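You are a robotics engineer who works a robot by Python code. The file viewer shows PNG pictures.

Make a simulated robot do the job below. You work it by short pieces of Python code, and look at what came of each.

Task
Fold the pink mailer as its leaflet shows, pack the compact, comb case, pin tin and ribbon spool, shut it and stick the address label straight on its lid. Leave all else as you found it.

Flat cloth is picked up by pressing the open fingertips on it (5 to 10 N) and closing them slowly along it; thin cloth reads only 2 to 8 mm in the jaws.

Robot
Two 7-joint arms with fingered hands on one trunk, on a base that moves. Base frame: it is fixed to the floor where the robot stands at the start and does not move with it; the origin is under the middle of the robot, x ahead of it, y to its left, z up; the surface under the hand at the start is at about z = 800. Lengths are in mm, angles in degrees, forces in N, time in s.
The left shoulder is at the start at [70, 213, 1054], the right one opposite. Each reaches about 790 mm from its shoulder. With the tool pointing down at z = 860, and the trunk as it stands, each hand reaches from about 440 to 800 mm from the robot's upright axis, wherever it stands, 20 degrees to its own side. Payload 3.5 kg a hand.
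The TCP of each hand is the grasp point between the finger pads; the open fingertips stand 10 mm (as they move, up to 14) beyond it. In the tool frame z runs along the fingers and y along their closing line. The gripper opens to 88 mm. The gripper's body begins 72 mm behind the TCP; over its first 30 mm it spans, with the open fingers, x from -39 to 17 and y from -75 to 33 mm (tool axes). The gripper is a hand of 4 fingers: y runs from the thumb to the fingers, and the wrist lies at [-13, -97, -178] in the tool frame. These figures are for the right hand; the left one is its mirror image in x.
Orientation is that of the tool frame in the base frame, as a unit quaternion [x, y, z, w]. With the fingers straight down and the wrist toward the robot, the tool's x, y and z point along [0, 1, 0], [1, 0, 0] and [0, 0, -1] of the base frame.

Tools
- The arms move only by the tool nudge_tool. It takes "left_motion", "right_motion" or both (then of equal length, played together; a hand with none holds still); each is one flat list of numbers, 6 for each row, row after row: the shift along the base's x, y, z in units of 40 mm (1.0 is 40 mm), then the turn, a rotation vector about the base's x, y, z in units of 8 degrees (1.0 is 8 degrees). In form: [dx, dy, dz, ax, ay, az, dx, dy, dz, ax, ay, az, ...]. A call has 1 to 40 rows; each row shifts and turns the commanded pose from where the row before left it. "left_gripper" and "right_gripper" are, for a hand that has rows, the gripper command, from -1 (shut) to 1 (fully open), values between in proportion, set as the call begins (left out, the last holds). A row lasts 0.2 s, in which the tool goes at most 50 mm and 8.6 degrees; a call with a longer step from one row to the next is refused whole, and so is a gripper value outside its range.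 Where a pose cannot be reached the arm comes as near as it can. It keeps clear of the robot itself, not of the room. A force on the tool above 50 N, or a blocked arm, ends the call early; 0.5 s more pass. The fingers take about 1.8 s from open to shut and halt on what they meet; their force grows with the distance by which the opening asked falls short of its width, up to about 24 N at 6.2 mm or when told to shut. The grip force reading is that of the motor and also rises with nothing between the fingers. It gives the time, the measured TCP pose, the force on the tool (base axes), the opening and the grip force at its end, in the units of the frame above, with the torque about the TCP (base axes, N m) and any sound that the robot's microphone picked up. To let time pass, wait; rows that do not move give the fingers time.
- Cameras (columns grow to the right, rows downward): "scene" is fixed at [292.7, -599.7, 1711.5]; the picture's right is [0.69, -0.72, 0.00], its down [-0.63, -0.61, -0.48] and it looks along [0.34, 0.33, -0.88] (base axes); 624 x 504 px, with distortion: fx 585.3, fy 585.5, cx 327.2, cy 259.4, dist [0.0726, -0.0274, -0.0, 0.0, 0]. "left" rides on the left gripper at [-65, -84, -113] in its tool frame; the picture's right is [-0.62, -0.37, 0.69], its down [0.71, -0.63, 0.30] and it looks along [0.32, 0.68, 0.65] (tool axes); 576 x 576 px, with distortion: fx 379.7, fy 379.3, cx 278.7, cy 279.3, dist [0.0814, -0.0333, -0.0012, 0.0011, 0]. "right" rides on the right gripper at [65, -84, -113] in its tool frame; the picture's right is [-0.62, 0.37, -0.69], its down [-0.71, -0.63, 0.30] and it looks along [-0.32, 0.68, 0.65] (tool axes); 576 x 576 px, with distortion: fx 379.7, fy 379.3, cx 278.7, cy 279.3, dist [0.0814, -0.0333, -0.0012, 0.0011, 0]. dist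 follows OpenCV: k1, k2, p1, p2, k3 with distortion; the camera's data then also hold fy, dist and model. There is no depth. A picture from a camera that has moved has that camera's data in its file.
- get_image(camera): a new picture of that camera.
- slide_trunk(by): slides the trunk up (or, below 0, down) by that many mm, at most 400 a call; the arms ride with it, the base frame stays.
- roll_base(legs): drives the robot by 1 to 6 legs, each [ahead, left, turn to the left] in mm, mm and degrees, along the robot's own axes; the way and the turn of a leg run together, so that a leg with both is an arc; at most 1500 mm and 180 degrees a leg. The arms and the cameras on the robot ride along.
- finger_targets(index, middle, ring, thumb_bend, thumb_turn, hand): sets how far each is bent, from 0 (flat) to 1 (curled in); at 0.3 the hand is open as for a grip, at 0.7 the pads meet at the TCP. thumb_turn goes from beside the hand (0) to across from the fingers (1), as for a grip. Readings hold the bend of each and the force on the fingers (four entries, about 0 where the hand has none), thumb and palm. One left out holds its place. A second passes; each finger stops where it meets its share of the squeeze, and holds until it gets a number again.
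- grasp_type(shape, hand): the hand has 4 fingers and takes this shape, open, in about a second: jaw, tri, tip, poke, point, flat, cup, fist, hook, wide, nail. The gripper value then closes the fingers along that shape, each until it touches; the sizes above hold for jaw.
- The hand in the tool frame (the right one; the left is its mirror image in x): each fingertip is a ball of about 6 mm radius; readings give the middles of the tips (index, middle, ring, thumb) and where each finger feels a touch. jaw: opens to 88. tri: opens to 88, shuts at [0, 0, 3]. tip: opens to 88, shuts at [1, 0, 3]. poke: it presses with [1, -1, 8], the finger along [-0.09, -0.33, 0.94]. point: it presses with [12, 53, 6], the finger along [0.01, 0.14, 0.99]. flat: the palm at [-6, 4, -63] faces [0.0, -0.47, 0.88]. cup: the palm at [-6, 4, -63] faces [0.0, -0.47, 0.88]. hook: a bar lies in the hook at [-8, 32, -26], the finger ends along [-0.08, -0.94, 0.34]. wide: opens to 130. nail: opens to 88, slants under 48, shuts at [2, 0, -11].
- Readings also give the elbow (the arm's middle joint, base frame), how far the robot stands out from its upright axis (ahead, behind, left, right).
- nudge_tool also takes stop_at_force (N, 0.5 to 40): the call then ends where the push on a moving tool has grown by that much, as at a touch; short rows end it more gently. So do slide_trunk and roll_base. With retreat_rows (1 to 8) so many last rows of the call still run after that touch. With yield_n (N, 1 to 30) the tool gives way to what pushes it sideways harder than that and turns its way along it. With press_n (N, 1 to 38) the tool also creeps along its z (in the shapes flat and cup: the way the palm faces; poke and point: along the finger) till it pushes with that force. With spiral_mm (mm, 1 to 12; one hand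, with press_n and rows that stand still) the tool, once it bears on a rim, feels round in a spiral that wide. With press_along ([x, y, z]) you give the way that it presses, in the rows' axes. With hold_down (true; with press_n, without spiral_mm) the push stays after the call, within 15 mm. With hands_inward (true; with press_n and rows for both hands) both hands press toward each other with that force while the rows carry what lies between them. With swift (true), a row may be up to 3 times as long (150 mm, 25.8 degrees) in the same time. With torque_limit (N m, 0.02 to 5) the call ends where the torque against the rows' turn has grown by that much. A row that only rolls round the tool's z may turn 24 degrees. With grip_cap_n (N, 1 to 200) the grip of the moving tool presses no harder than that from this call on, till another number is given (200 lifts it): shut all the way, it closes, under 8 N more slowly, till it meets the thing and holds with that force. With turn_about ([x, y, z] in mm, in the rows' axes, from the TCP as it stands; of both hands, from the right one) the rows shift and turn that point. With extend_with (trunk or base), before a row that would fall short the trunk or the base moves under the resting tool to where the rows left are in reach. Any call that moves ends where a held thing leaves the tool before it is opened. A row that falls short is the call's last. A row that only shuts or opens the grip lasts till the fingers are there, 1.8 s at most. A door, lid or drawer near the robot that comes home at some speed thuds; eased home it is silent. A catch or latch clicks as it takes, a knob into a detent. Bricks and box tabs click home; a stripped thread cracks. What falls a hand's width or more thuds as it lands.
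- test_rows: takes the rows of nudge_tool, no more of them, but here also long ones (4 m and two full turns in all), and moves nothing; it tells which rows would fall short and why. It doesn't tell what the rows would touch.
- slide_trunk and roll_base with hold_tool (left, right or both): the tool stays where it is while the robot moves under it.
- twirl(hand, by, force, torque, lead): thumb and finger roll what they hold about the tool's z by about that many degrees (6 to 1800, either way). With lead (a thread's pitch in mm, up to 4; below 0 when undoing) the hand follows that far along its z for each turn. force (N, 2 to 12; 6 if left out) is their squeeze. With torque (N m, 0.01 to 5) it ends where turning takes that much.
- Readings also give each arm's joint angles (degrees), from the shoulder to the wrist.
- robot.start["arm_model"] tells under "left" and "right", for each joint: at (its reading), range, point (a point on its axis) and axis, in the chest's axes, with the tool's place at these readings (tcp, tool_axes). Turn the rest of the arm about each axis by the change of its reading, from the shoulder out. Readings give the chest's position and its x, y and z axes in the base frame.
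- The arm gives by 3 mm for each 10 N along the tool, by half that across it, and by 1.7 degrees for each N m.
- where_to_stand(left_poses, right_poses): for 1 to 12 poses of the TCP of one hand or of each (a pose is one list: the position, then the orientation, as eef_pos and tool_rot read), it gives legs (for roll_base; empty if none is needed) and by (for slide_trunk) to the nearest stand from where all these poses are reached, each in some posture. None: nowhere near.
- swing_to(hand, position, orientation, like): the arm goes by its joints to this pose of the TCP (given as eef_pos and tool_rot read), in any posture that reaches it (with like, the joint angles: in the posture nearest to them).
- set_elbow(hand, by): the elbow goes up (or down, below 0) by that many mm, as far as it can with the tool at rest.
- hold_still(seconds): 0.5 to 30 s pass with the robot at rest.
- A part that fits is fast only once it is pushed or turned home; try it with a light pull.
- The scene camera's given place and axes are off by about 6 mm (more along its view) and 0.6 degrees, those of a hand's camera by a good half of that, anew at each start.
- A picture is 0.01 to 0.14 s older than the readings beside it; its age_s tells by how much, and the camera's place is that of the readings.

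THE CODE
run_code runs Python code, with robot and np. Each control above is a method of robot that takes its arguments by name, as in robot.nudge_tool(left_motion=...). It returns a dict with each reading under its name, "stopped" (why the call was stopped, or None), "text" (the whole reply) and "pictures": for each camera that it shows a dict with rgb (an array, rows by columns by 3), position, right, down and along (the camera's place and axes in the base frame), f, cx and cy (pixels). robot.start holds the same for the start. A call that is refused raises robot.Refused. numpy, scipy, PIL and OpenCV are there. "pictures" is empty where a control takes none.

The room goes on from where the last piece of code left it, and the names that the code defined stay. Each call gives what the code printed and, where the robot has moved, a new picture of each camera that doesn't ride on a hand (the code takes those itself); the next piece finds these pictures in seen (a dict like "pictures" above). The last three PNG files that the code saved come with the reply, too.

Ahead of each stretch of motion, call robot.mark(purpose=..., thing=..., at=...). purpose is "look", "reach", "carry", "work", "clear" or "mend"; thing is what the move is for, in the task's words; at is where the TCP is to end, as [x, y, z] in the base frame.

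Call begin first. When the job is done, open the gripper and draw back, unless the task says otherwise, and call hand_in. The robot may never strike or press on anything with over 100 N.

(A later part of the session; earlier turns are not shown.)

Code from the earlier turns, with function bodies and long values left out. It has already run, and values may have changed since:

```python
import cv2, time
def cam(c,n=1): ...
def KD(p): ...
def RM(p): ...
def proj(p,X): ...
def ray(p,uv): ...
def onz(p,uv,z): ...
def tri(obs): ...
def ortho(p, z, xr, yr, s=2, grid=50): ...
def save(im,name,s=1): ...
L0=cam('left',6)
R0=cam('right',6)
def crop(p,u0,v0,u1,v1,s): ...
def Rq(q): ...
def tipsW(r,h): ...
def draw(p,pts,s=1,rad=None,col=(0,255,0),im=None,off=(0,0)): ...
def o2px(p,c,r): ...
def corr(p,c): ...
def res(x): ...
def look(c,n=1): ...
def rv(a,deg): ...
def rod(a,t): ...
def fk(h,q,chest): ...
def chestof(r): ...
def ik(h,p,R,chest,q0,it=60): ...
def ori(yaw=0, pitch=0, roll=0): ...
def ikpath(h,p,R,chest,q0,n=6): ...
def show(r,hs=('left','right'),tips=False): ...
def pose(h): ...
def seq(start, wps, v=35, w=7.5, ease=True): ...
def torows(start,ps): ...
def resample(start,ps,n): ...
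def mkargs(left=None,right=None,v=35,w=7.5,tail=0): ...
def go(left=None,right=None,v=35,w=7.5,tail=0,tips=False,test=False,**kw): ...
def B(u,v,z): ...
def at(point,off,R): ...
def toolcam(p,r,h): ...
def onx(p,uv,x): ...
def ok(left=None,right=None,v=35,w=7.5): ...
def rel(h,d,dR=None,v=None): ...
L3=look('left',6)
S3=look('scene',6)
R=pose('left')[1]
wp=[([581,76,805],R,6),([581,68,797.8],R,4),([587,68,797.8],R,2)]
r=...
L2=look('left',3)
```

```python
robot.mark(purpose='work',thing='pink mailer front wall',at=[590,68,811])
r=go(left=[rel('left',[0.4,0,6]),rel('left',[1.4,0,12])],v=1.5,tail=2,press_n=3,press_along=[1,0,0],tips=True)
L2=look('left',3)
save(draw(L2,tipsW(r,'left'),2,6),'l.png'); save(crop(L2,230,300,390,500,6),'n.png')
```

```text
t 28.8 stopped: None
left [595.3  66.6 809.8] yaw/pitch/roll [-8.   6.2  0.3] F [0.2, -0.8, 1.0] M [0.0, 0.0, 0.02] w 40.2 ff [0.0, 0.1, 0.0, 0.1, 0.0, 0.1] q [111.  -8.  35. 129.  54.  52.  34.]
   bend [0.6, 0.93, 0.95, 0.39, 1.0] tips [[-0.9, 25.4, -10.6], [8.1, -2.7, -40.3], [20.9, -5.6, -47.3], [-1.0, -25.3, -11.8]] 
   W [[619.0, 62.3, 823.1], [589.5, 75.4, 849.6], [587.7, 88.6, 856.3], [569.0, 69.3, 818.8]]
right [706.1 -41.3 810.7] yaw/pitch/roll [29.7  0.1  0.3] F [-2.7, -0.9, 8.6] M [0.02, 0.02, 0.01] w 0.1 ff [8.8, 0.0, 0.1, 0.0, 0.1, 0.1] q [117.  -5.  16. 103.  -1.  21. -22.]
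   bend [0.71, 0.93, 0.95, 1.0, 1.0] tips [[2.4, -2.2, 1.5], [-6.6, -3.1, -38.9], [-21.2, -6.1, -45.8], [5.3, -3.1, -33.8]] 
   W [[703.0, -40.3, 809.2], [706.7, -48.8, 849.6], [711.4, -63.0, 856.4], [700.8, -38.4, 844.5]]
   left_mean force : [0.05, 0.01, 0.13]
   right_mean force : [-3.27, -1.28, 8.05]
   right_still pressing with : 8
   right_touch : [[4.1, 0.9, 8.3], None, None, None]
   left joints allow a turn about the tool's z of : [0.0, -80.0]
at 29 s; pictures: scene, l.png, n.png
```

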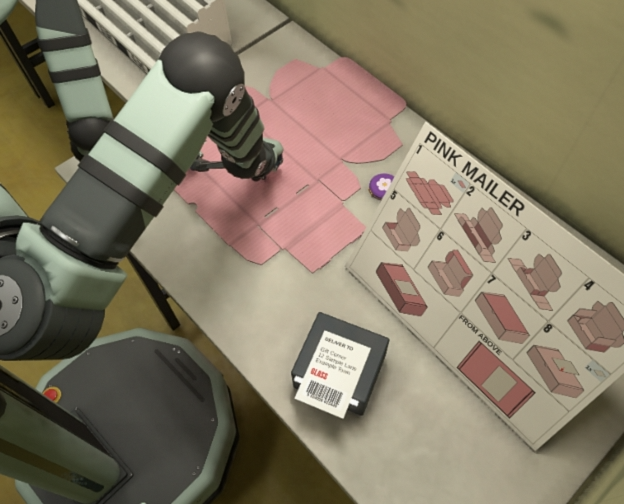

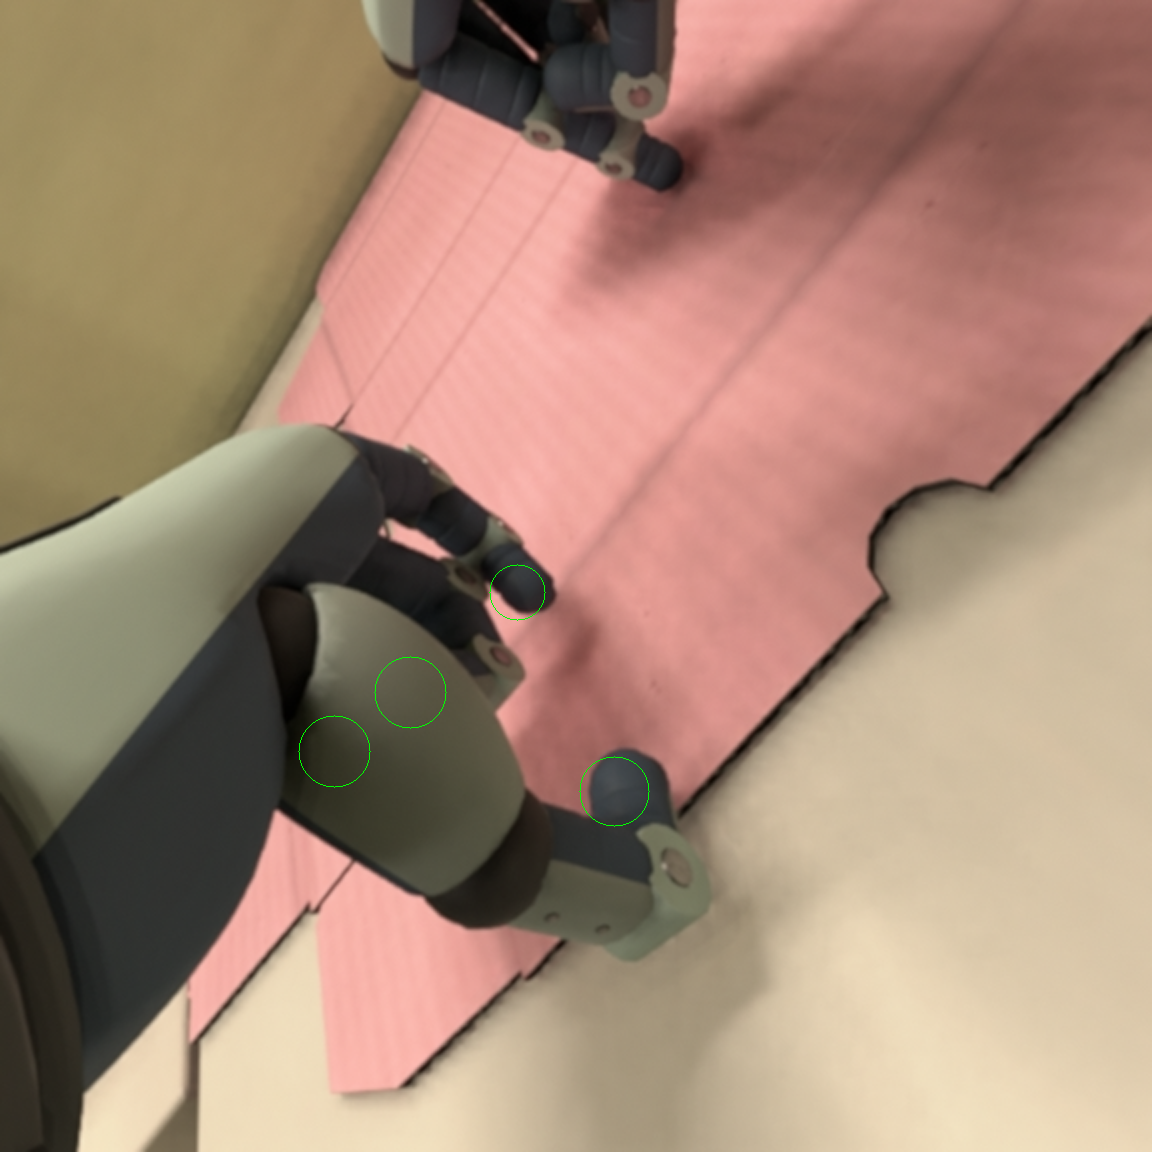

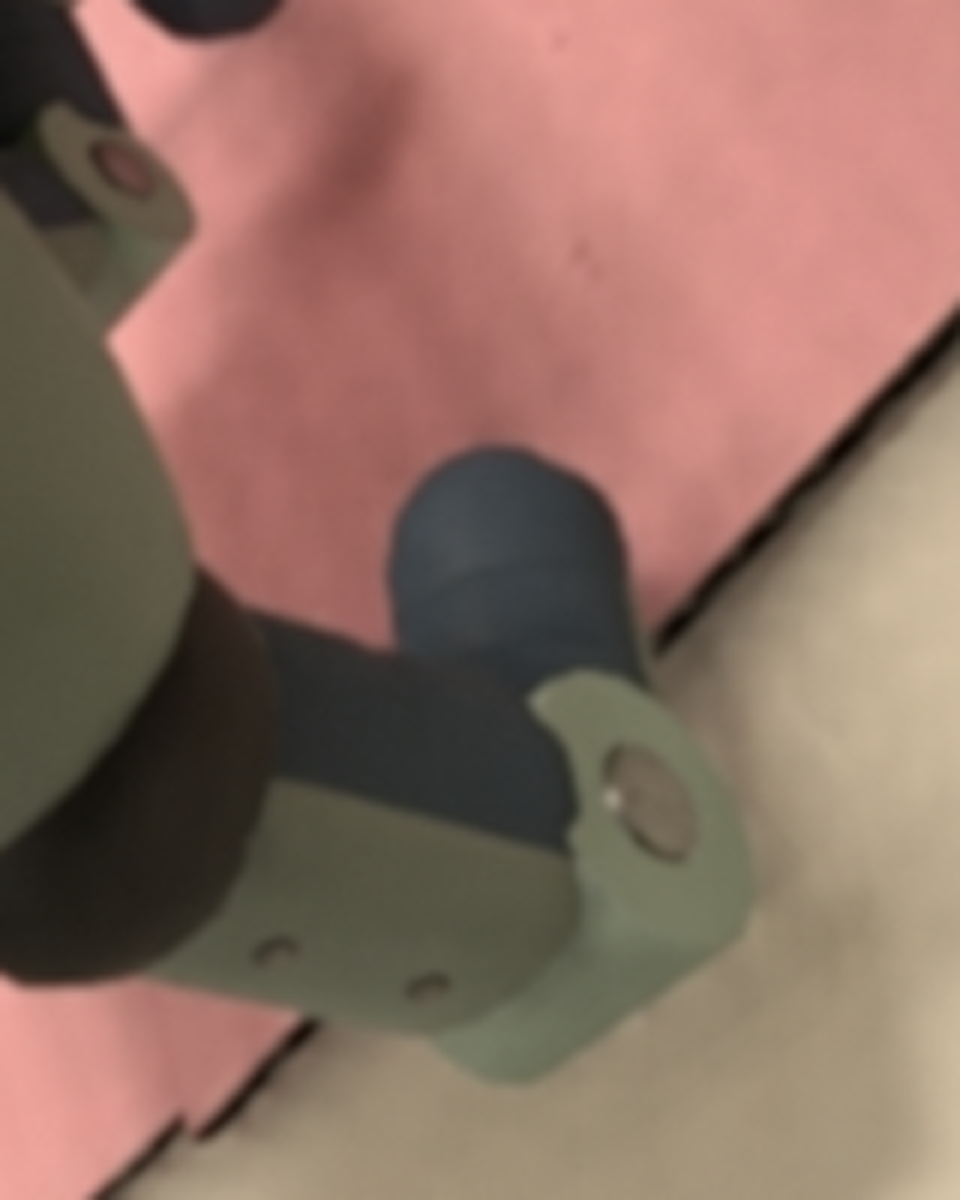

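```python
def enh(a): return (255*(a/255.)**0.55).astype(np.uint8)
L3=look('left',8)
a=np.hstack([enh(crop(R0,155,460,215,510,13)),enh(crop(L0,345,455,405,505,13))])
b=np.hstack([enh(crop(L3,285,365,345,415,13)),enh(crop(L3,235,265,295,315,13))])
c=np.hstack([enh(crop(L3,290,60,350,100,13)),enh(crop(L3,290,60,350,100,13))*0])
save(np.vstack([a,b,c]),'n.png')
```

```text
at 29 s; pictures: n.png
```

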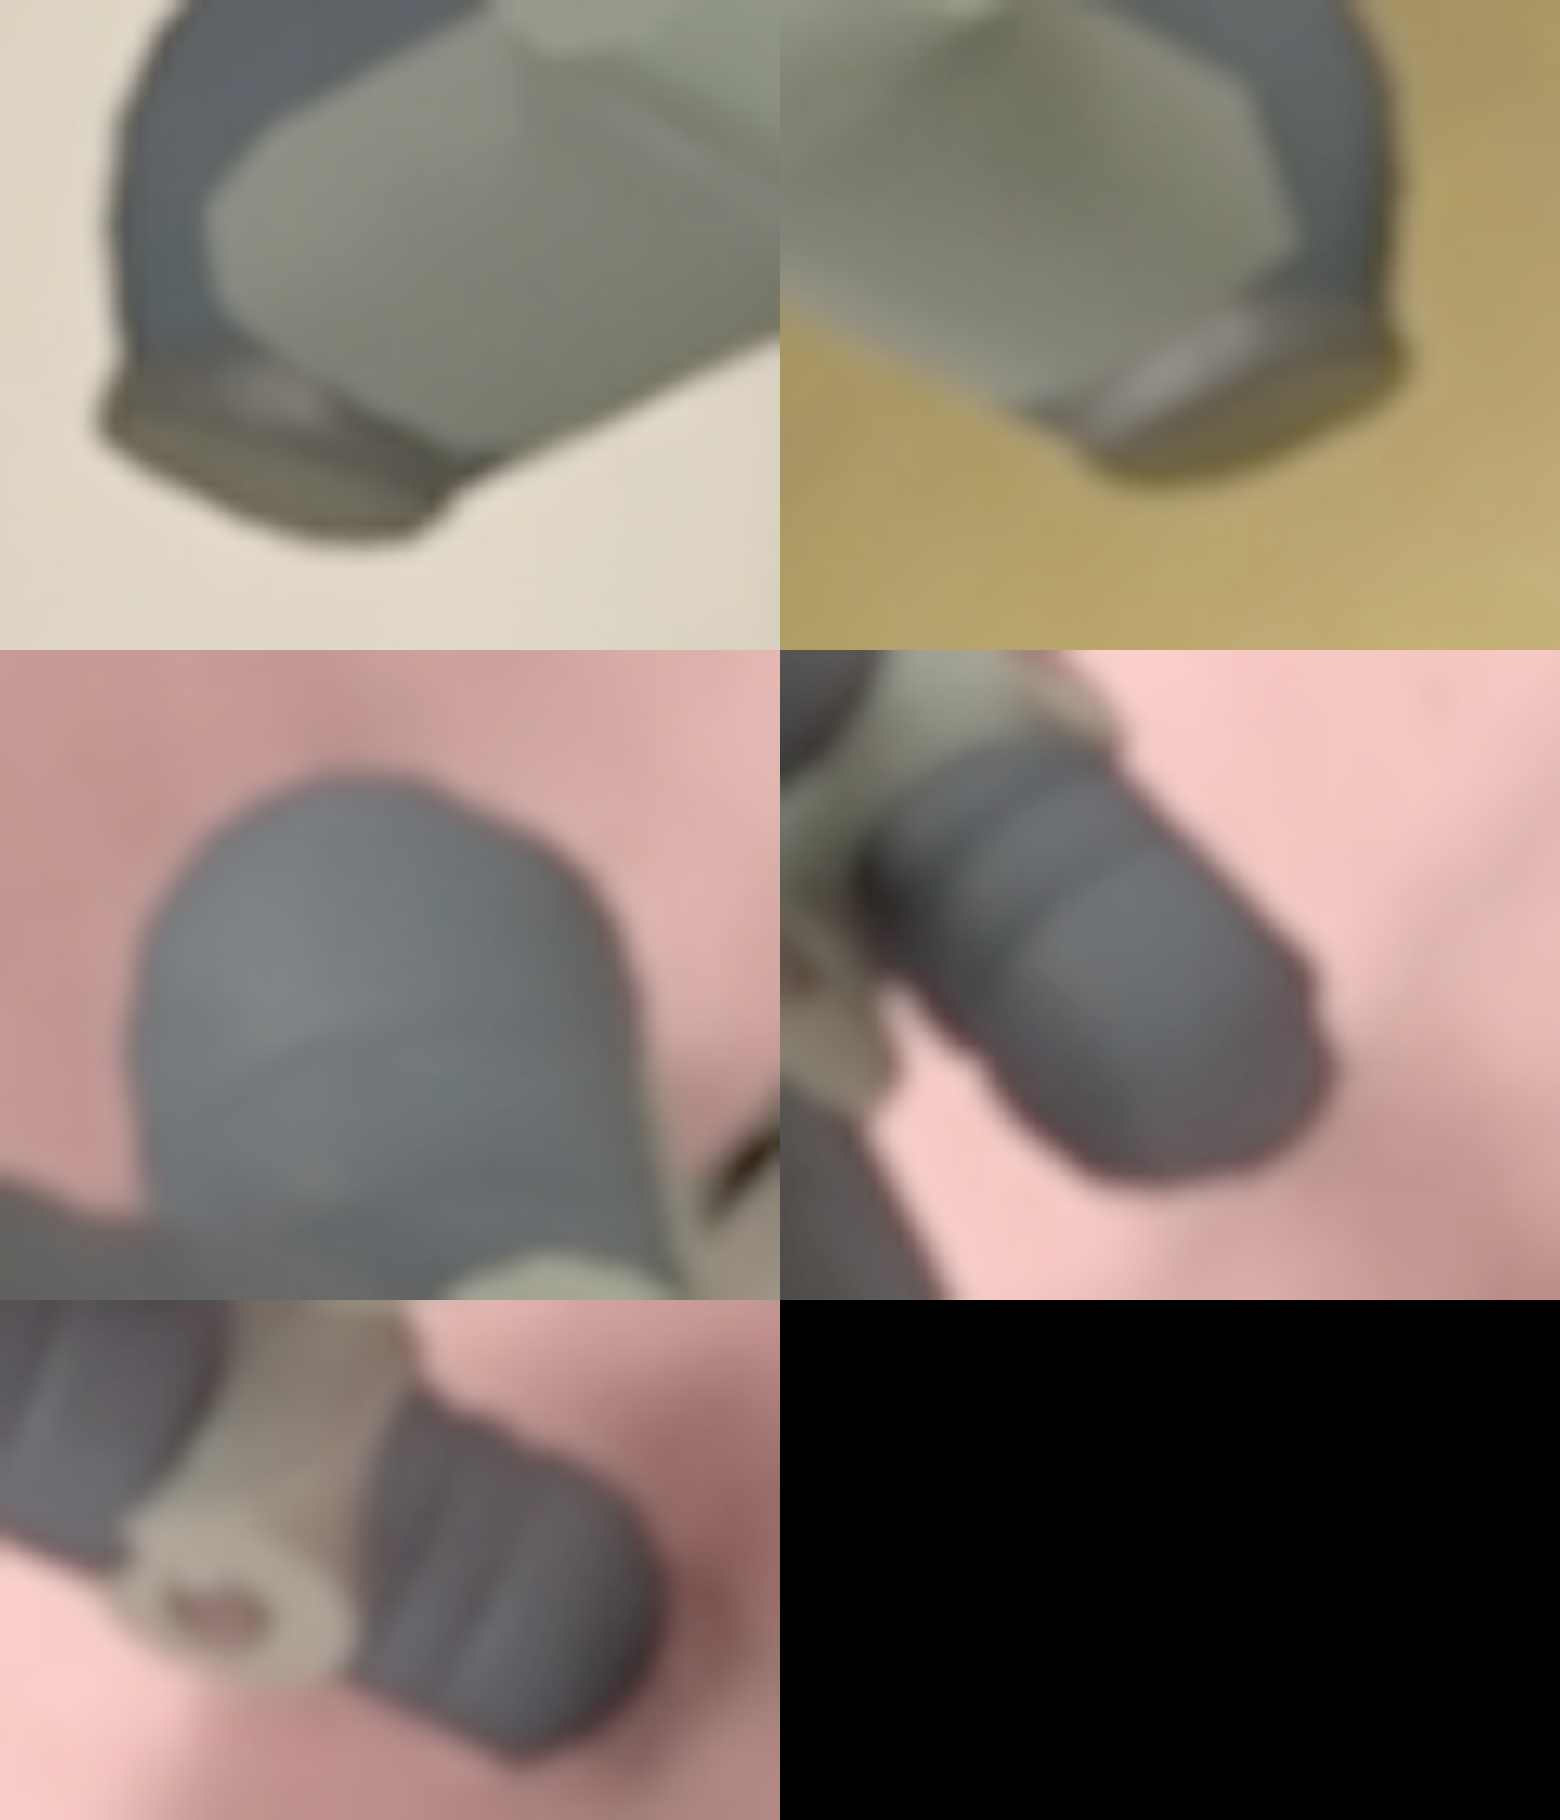

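```python
e=onz(L3,[[690/2,803/2],[880/2,595/2],[1140/2,322/2]],803.5); print(e)
robot.mark(purpose='mend',thing='pink mailer front wall',at=[588,68,798])
r=robot.finger_targets(index=0.9,hand='left'); show(r,['left'],True)
RL=ori(-4,-4); THN=[-0.5,-26.3,-11]
xe=e[0][0]-1.0
wp=[(at([xe-12,66,817],THN,RL),RL,8),(at([xe-12,66,809],THN,RL),RL,4)]
if ok(wp):
    r=go(left=wp,w=4)
    r=robot.nudge_tool(left_motion=[0]*6*4,press_n=3,press_along=[0,0,-1]); show(r,tips=True)
L2=look('left',3)
save(draw(L2,tipsW(r,'left'),2,6),'l.png'); save(enh(crop(L2,260,340,380,460,8)),'n.png')
```

```text
[[566.92  66.05 803.5 ]
 [564.94  18.48 803.5 ]
 [562.46 -31.26 803.5 ]]
t 30.1 stopped: None
left [594.4  67.1 810.5] yaw/pitch/roll [-8.   6.   0.3] F [-0.2, -0.6, -0.3] M [0.01, 0.03, 0.03] w 12.6 ff [0.1, 0.1, 0.0, 0.1, 0.1, 0.1] q [111.  -8.  35. 129.  54.  52.  33.]
   bend [0.82, 0.93, 0.95, 0.39, 1.0] tips [[-4.9, -1.6, -21.7], [8.1, -2.7, -40.3], [20.9, -5.6, -47.3], [-1.0, -25.3, -11.8]] 
   W [[589.9, 62.7, 831.9], [588.7, 75.9, 850.3], [586.9, 89.1, 857.1], [568.1, 69.8, 819.6]]
   left_mean force : [0.22, -0.08, 0.0]
   right_mean force : [-3.53, -1.43, 8.89]
   right_still pressing with : 8
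   right_touch : [[3.5, 5.5, 9.2], None, None, None]
t 31.6 stopped: None
left [580.3  64.4 796.7] yaw/pitch/roll [-3.9 -4.1  0. ] F [0.2, 0.1, -0.4] M [-0.02, 0.01, -0.01] w 9.6 ff [0.0, 0.1, 0.0, 0.0, 0.1, 0.0] q [111.  -5.  37. 126.  48.  39.  27.]
right [706.7 -40.  811.8] yaw/pitch/roll [29.7  0.2  0.3] F [-1.8, -1.0, 8.6] M [0.02, 0.01, 0.0] w 0.1 ff [9.1, 0.1, 0.1, 0.0, 0.0, 0.0] q [117.  -5.  16. 103.  -1.  21. -22.]
   right_still pressing with : 8
   right_touch : [[3.6, 5.2, 9.0], None, None, None]
   left joints allow a turn about the tool's z of : [190.0, -60.0]
t 32.9 stopped: None
left [580.5  62.4 793.4] yaw/pitch/roll [-3.9 -4.1 -0.1] F [-1.6, -0.2, 3.3] M [0.04, 0.06, 0.02] w 9.6 ff [0.0, 0.1, 0.1, 0.1, 3.9, 0.0] q [111.  -5.  37. 125.  48.  39.  27.]
   bend [0.9, 0.93, 0.95, 0.4, 1.0] tips [[-4.2, -13.1, -32.0], [8.1, -2.7, -40.3], [20.9, -5.6, -47.3], [0.5, -25.6, -11.6]] 
   W [[569.5, 59.0, 826.3], [581.3, 70.5, 833.8], [579.8, 83.4, 841.0], [555.9, 64.6, 806.8]]
right [706.8 -39.9 812.1] yaw/pitch/roll [29.7  0.1  0.2] F [-0.4, -1.0, 8.6] M [0.05, -0.01, 0.0] w 0.1 ff [7.9, 0.0, 0.1, 0.0, 0.0, 0.0] q [117.  -5.  16. 103.  -1.  21. -22.]
   bend [0.71, 0.93, 0.95, 1.0, 1.0] tips [[2.1, 2.7, 3.2], [-6.6, -3.1, -38.9], [-21.2, -6.1, -45.8], [5.3, -3.1, -33.8]] 
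   W [[708.1, -36.7, 808.9], [707.4, -47.3, 851.0], [712.0, -61.5, 857.8], [701.5, -37.0, 845.9]]
   left_mean force : [-0.47, 0.13, 1.88]
   left_touch : [None, None, None, [3.5, -21.4, -5.5]]
   right_mean force : [-1.86, -0.76, 8.19]
   right_still pressing with : 8
   right_touch : [[3.7, 4.7, 9.9], None, None, None]
   left joints allow a turn about the tool's z of : [180.0, -60.0]
at 33 s; pictures: scene, l.png, n.png
```

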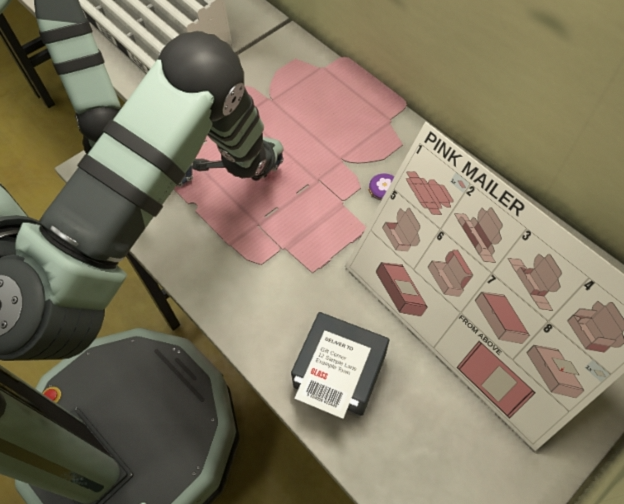

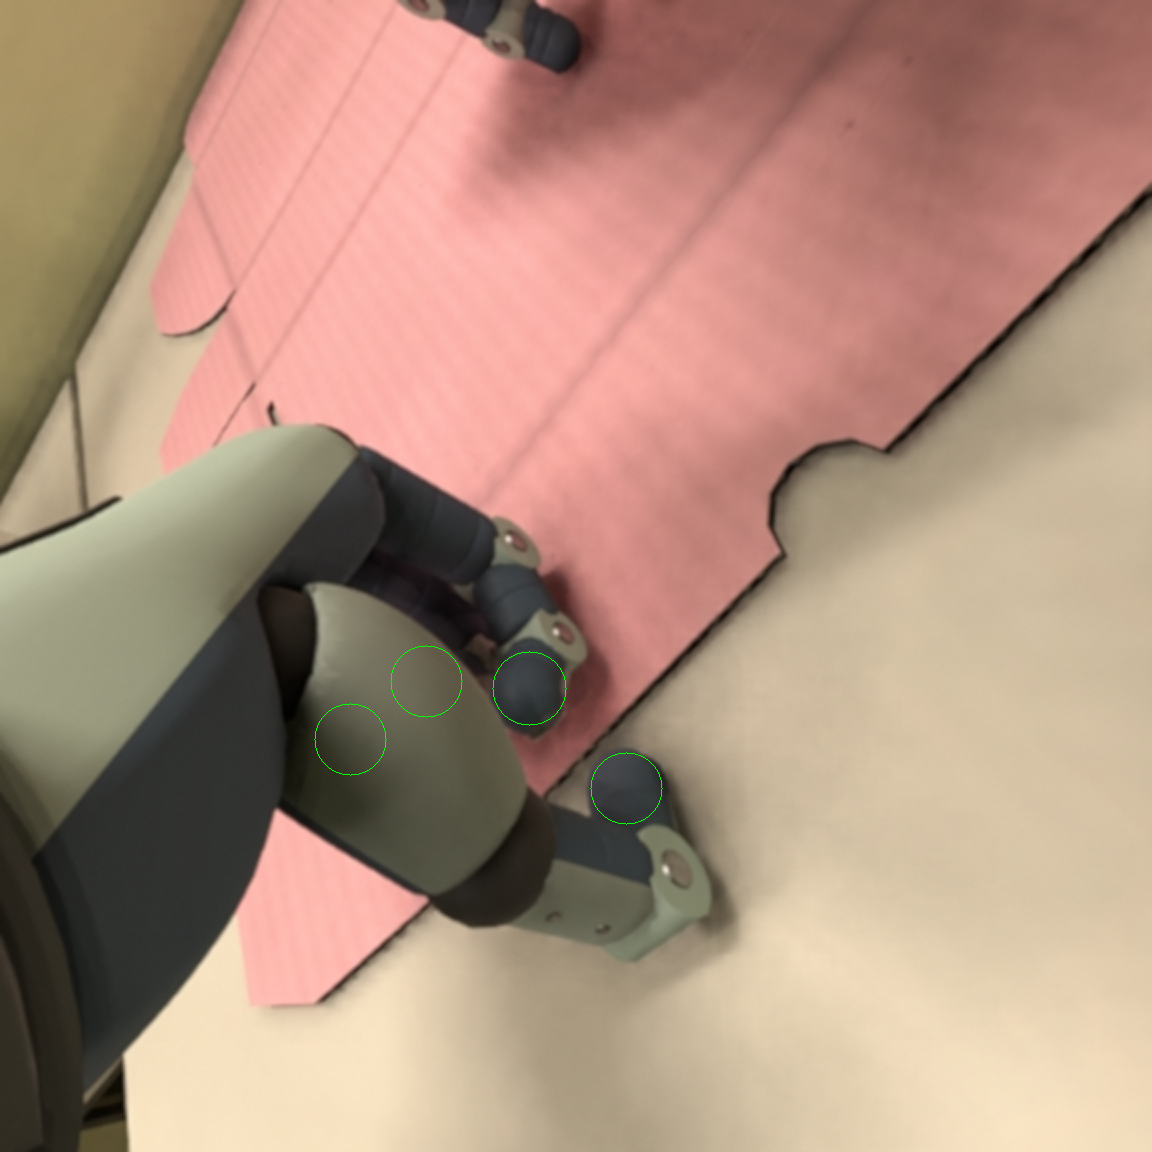

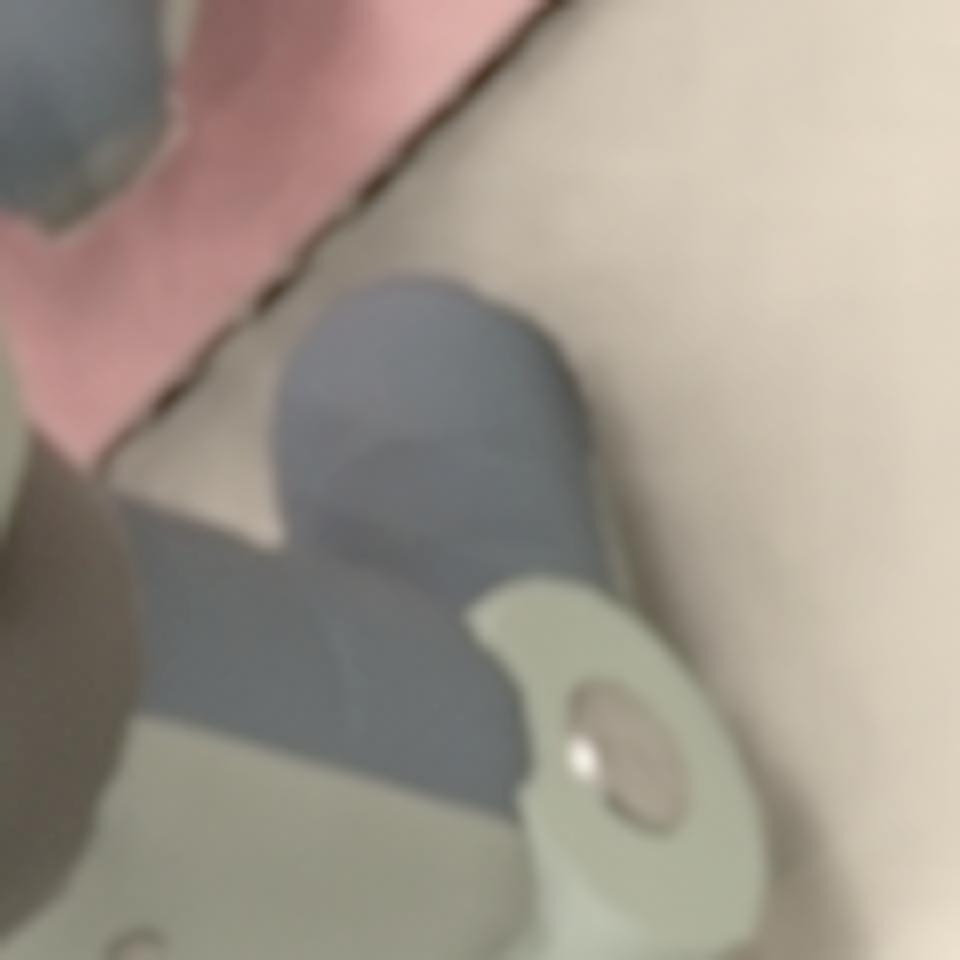

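```python
robot.mark(purpose='work',thing='pink mailer front wall',at=[589,63,794])
r=go(left=[rel('left',[8.5,0,0])],v=1.5,tail=2,press_n=3,press_along=[0,0,-1],tips=True)
L2=look('left',3)
save(draw(L2,tipsW(r,'left'),2,6),'l.png'); save(enh(crop(L2,260,340,380,460,8)),'n.png')
```

```text
t 35.0 stopped: None
left [588.8  64.9 793.5] yaw/pitch/roll [-3.9 -4.1 -0.1] F [-1.8, -0.4, 1.5] M [-0.01, 0.01, 0.02] w 9.9 ff [0.0, 0.0, 0.0, 0.0, 3.2, 0.0] q [111.  -4.  37. 124.  46.  38.  25.]
   bend [0.9, 0.93, 0.95, 0.39, 1.0] tips [[-4.2, -13.1, -32.0], [8.1, -2.7, -40.3], [20.9, -5.6, -47.3], [-0.4, -27.3, -12.0]] 
   W [[577.8, 61.5, 826.4], [589.6, 73.0, 833.9], [588.1, 85.9, 841.1], [562.5, 66.3, 807.4]]
right [708.4 -39.3 810.8] yaw/pitch/roll [29.6  0.3  0.2] F [1.8, 0.7, 5.7] M [0.03, 0.01, -0.04] w 0.1 ff [5.9, 0.1, 0.0, 0.0, 0.0, 0.1] q [117.  -5.  16. 103.  -1.  21. -22.]
   bend [0.73, 0.93, 0.95, 1.0, 1.0] tips [[2.8, -2.8, 1.0], [-6.6, -3.1, -38.9], [-21.2, -6.1, -45.8], [5.3, -3.1, -33.8]] 
   W [[704.6, -38.2, 809.8], [708.8, -46.8, 849.7], [713.4, -61.0, 856.5], [703.0, -36.4, 844.6]]
   left_mean force : [-1.71, -0.13, 2.74]
   left_touch : [None, None, None, [0.9, -22.2, -6.8]]
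   right_mean force : [1.76, 1.07, 6.21]
   right_still pressing with : 8
   right_touch : [[5.5, -2.6, 8.0], None, None, None]
   left joints allow a turn about the tool's z of : [190.0, -60.0]
at 35 s; pictures: scene, l.png, n.png
```

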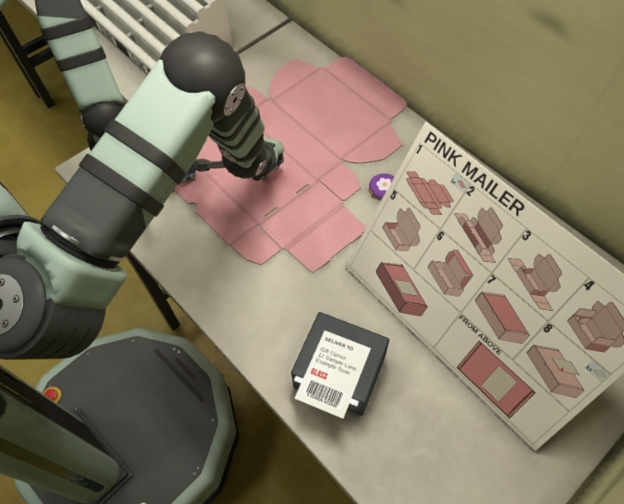

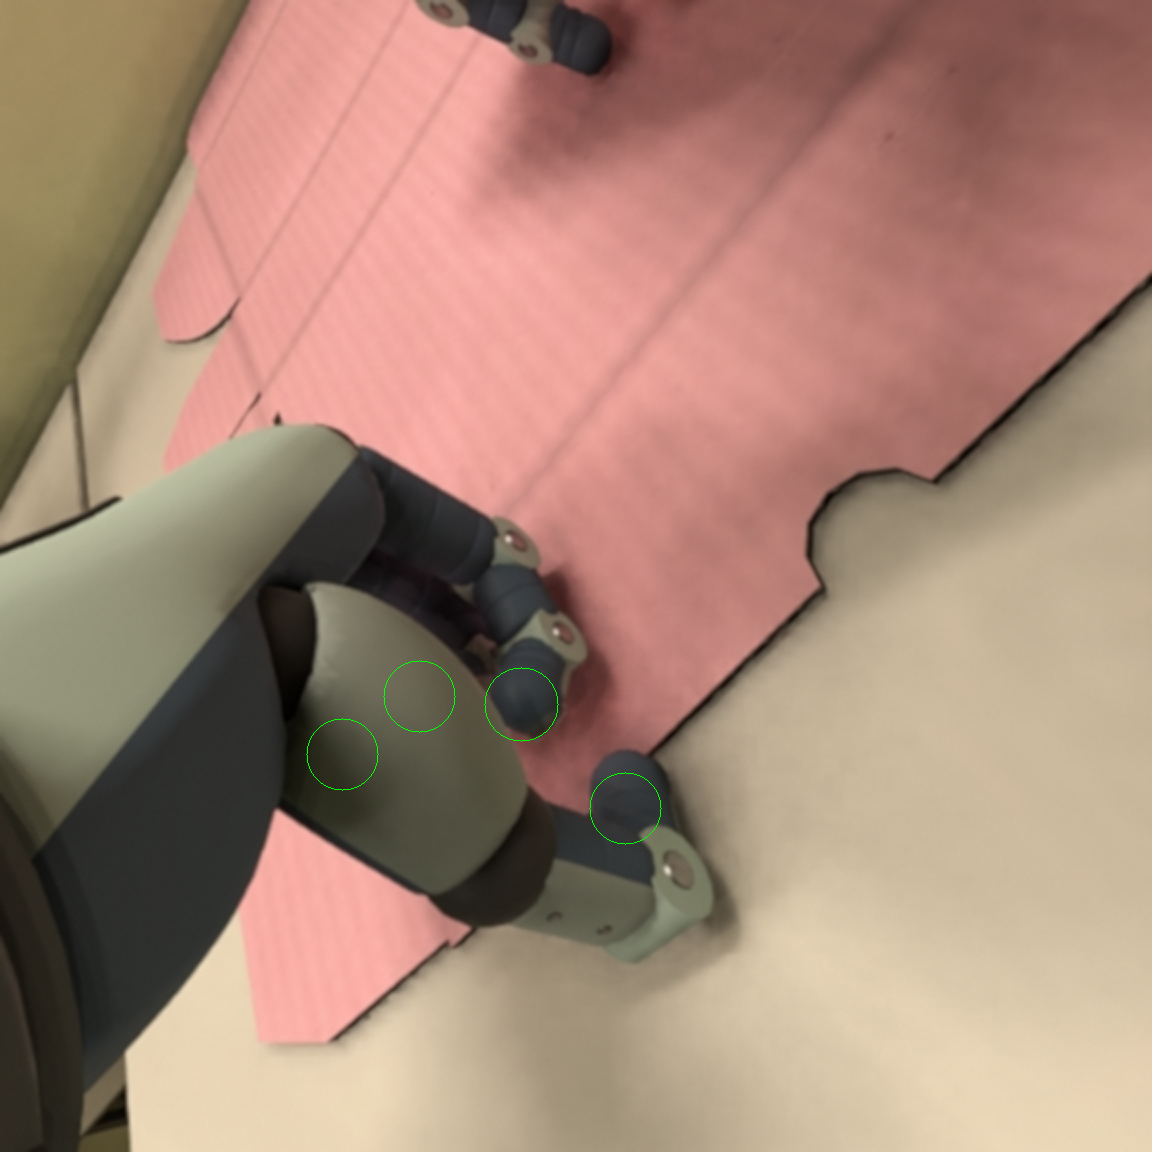

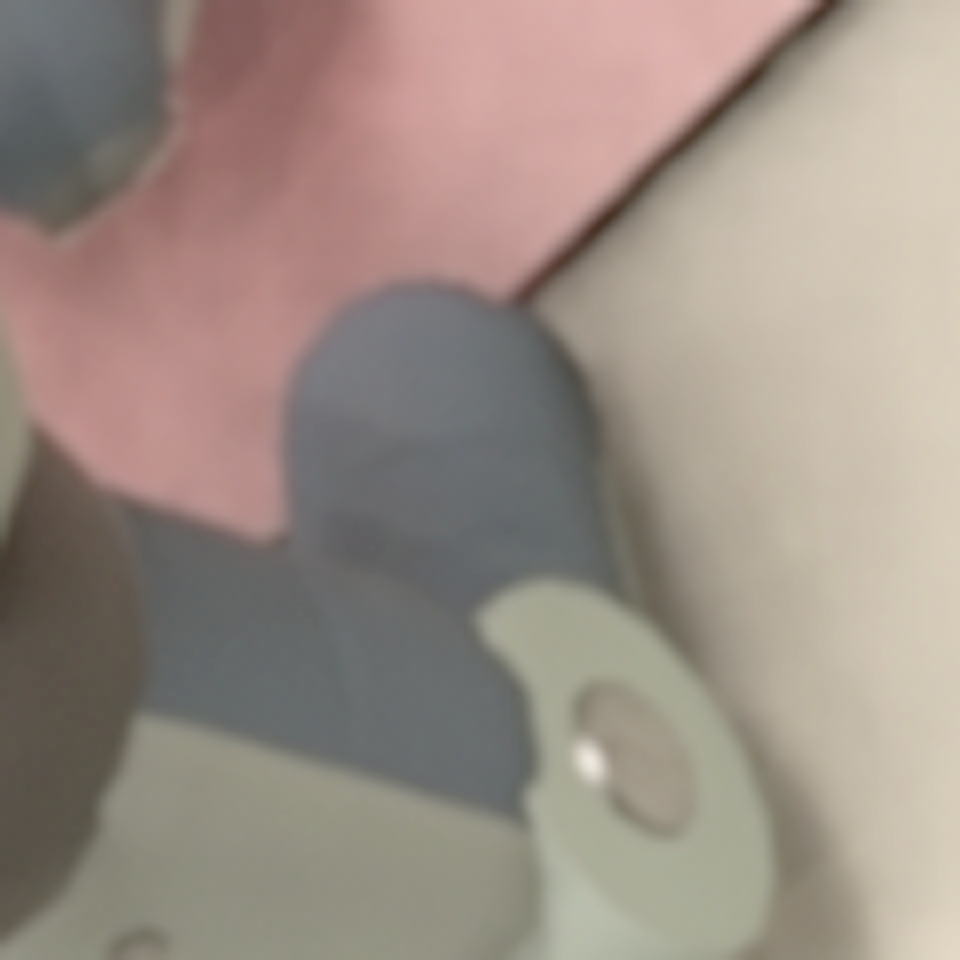

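```python
p,R=pose('left'); t0=p+R@np.array(THN)
wp=[]
for i in range(1,11):
    Ri=rv([0,1,0],-1.4*i)@R; dz=1.2*i
    wp.append((at(t0+[0.3+dz**2/136,0,dz],THN,Ri),Ri))
if ok(wp):
    r=go(left=wp,press_n=3,press_along=[1,0,0],tips=True)
L2=look('left',3)
save(draw(L2,tipsW(r,'left'),2,6),'l.png'); save(enh(crop(L2,260,340,380,460,8)),'n.png')
```

```text
t 37.5 stopped: None
left [595.5  64.2 812.3] yaw/pitch/roll [-4.  10.2  1. ] F [0.2, 0.5, 0.2] M [0.0, 0.0, -0.02] w 9.8 ff [0.1, 0.0, 0.0, 0.1, 0.0, 0.1] q [108. -18.  35. 128.  69.  51.  56.]
   bend [0.9, 0.93, 0.95, 0.39, 1.0] tips [[-4.2, -13.1, -32.0], [8.1, -2.7, -40.3], [20.9, -5.6, -47.3], [-1.3, -26.0, -11.8]] 
   W [[576.7, 60.8, 841.4], [586.2, 72.3, 851.6], [583.0, 85.2, 858.2], [567.8, 64.7, 819.3]]
right [708.7 -39.3 809.4] yaw/pitch/roll [29.7  0.2  0.3] F [-0.5, 0.3, 7.8] M [0.02, 0.09, -0.03] w 0.1 ff [8.7, 0.0, 0.0, 0.1, 0.0, 0.0] q [116.  -5.  16. 103.  -1.  21. -22.]
   bend [0.75, 0.93, 0.95, 1.0, 1.0] tips [[2.6, -7.0, -0.8], [-6.6, -3.1, -38.9], [-21.2, -6.1, -45.8], [5.3, -3.1, -33.8]] 
   W [[701.3, -40.5, 810.2], [709.2, -46.8, 848.3], [713.9, -61.0, 855.1], [703.3, -36.4, 843.2]]
   right_still pressing with : 8
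   right_touch : [[5.4, -5.5, 5.5], None, None, None]
   left joints allow a turn about the tool's z of : [10.0, -80.0]
at 38 s; pictures: scene, l.png, n.png
```

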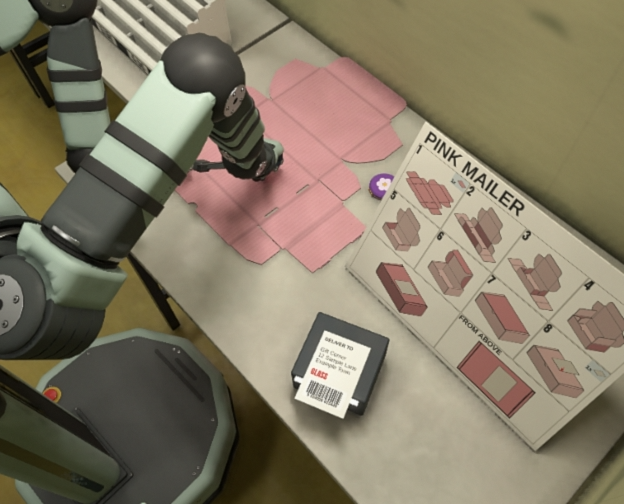

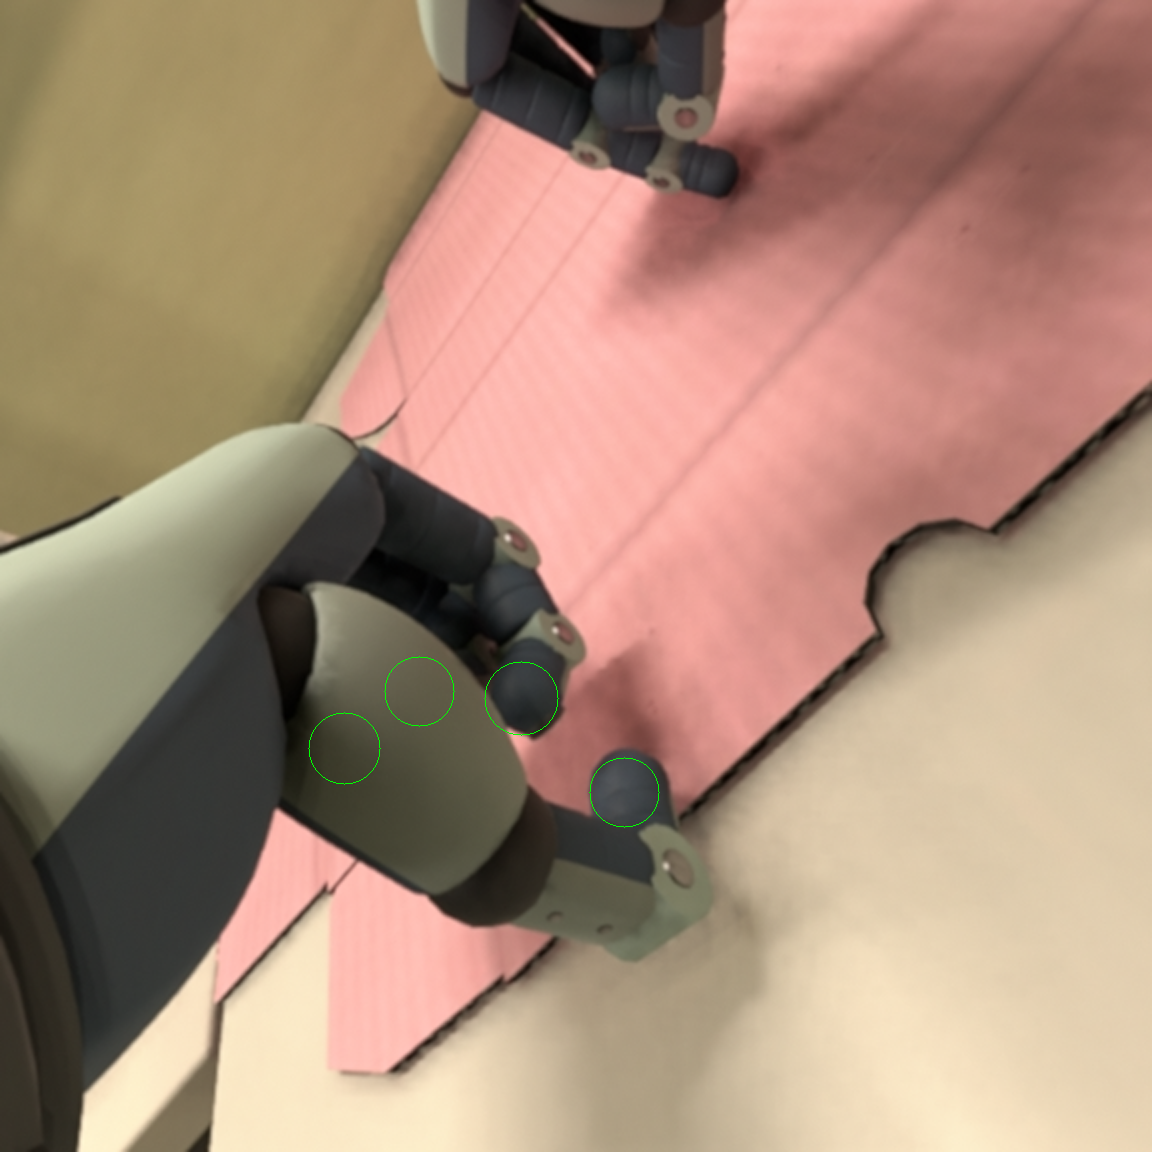

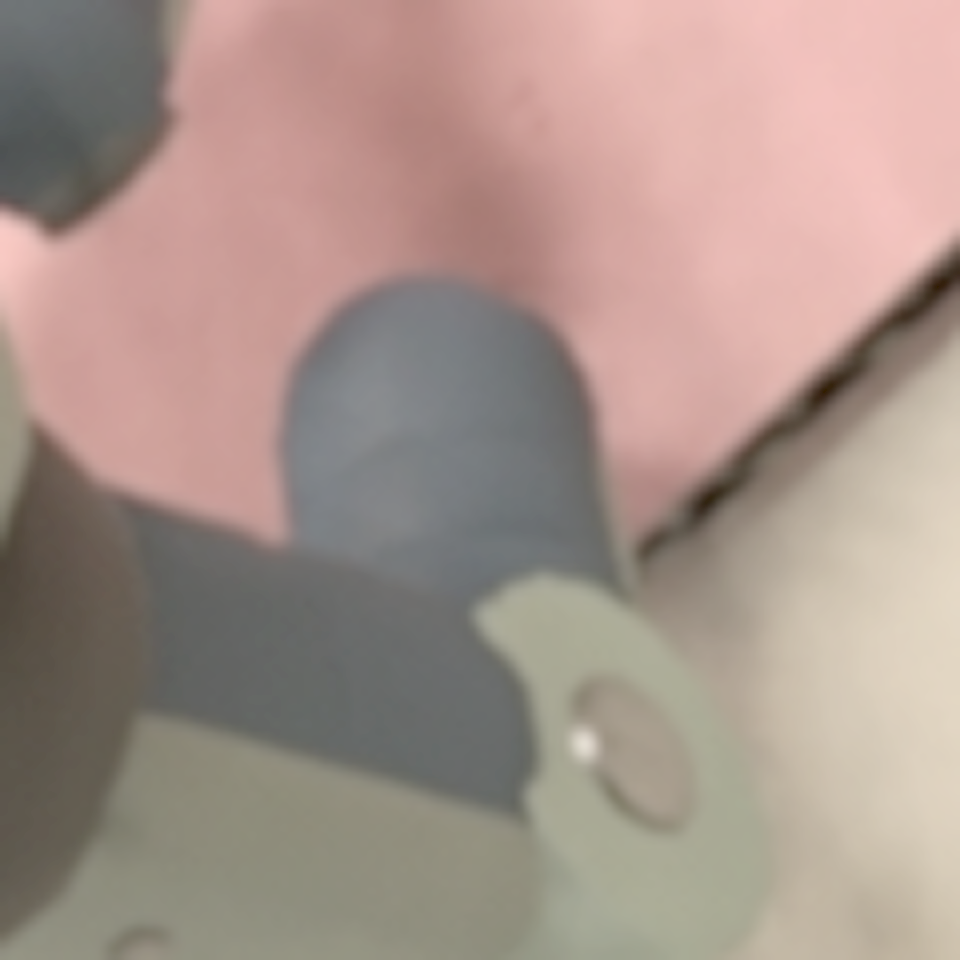

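```python
def T4(R=np.eye(3),t=(0,0,0)):
    M=np.eye(4); M[:3,:3]=R; M[:3,3]=t; return M
def hinge(p,ax,deg):
    R=rv(ax,deg) if deg else np.eye(3); p=np.array(p,float); return T4(R,p-R@p)
def mailer(x,y,yaw,z=802.5,tilt=0,edge_u=-50,**a):
    g=lambda k:a.get(k,0)
    W=T4(rv([0,0,1],yaw) if yaw else np.eye(3),[x,y,z])@hinge([edge_u,0,-3],[0,-1,0],tilt)
    P={}; M={}
    def add(n,T,pts): M[n]=T; P[n]=(np.c_[np.array(pts,float),np.zeros(len(pts)),np.ones(len(pts))]@T.T)[:,:3]
    add('floor',W,[(-74,-114),(-74,114),(74,114),(74,-114)])
    Fw=W@hinge([-74,0,0],[0,1,0],g('f')); add('front',Fw,[(-74,-114),(-74,114),(-142,114),(-142,12),(-131,5),(-131,-5),(-142,-12),(-142,-114)])
    Bw=W@hinge([74,0,0],[0,-1,0],g('b')); add('back',Bw,[(74,-114),(74,114),(142,114),(142,-114)])
    Ld=Bw@hinge([142,0,0],[0,-1,0],g('lid')); add('lid',Ld,[(142,-104),(142,104),(285,104),(285,-104)])
    Tk=Ld@hinge([285,0,0],[0,-1,0],g('t')); add('tuck',Tk,[(285,-99),(285,99),(328,97),(341,91),(346,78),(346,-78),(341,-91),(328,-97)])
    for s,n in((1,'L'),(-1,'R')):
        m=lambda pts:[(u,s*v) for u,v in pts]
        add('fe'+n,Fw@hinge([0,s*114,0],[s,0,0],g('fe'+n)),m([(-77,114),(-78,178),(-82,182.5),(-124,182.5),(-136.5,158),(-139,114)]))
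        add('be'+n,Bw@hinge([0,s*114,0],[s,0,0],g('be'+n)),m([(77,114),(78,178),(82,182.5),(124,182.5),(136.5,158),(139,114)]))
        add('d'+n,Ld@hinge([0,s*104,0],[s,0,0],g('d'+n)),m([(142,104),(145,116),(155,130),(175,146),(203,163),(258,163),(278,104)]))
        O=W@hinge([0,s*114,0],[s,0,0],g('o'+n)); add('o'+n,O,m([(-75,114),(-75,182),(75,182),(75,114)]))
        St=O@hinge([0,s*182,0],[s,0,0],g('i'+n)/2); I=St@hinge([0,s*189,0],[s,0,0],g('i'+n)/2)
        add('i'+n,I,m([(-71,189),(-68,256),(-53,256),(-52,259),(-26,259),(-25,256),(25,256),(26,259),(52,259),(53,256),(68,256),(71,189)]))
        for k in(1,-1): add(f'slot{n}{k}',W,m([(k*24.5,107.3),(k*24.5,111.7),(k*54,111.7),(k*54,107.3)]))
    return P,M
def over(p,P,s=2,box=None,col=(0,255,0),only=None):
    u0,v0,u1,v1=box or (0,0,p['rgb'].shape[1],p['rgb'].shape[0])
    im=crop(p,u0,v0,u1,v1,s).copy()
    for n,pts in P.items():
        if only and n not in only: continue
        q=np.vstack([np.linspace(pts[i],pts[(i+1)%len(pts)],8) for i in range(len(pts))]); uv=(proj(p,q)+.5-[u0,v0])*s
        for a_,b_ in zip(uv[:-1],uv[1:]):
            if np.isfinite(a_).all() and np.isfinite(b_).all(): cv2.line(im,tuple(np.round(a_*4).astype(int)),tuple(np.round(b_*4).astype(int)),col,1,cv2.LINE_AA,2)
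    return im
S=look('scene',4); Rr=look('right',2)
BC=np.array([704,-1.5]); BT=-3.0
P,_=mailer(*BC,BT)
save(over(S,P,4,(130,30,430,300)),'s.png'); save(over(Rr,P),'r.png'); save(over(L2,P),'l.png')
```

```text
at 38 s; pictures: s.png, r.png, l.png
```

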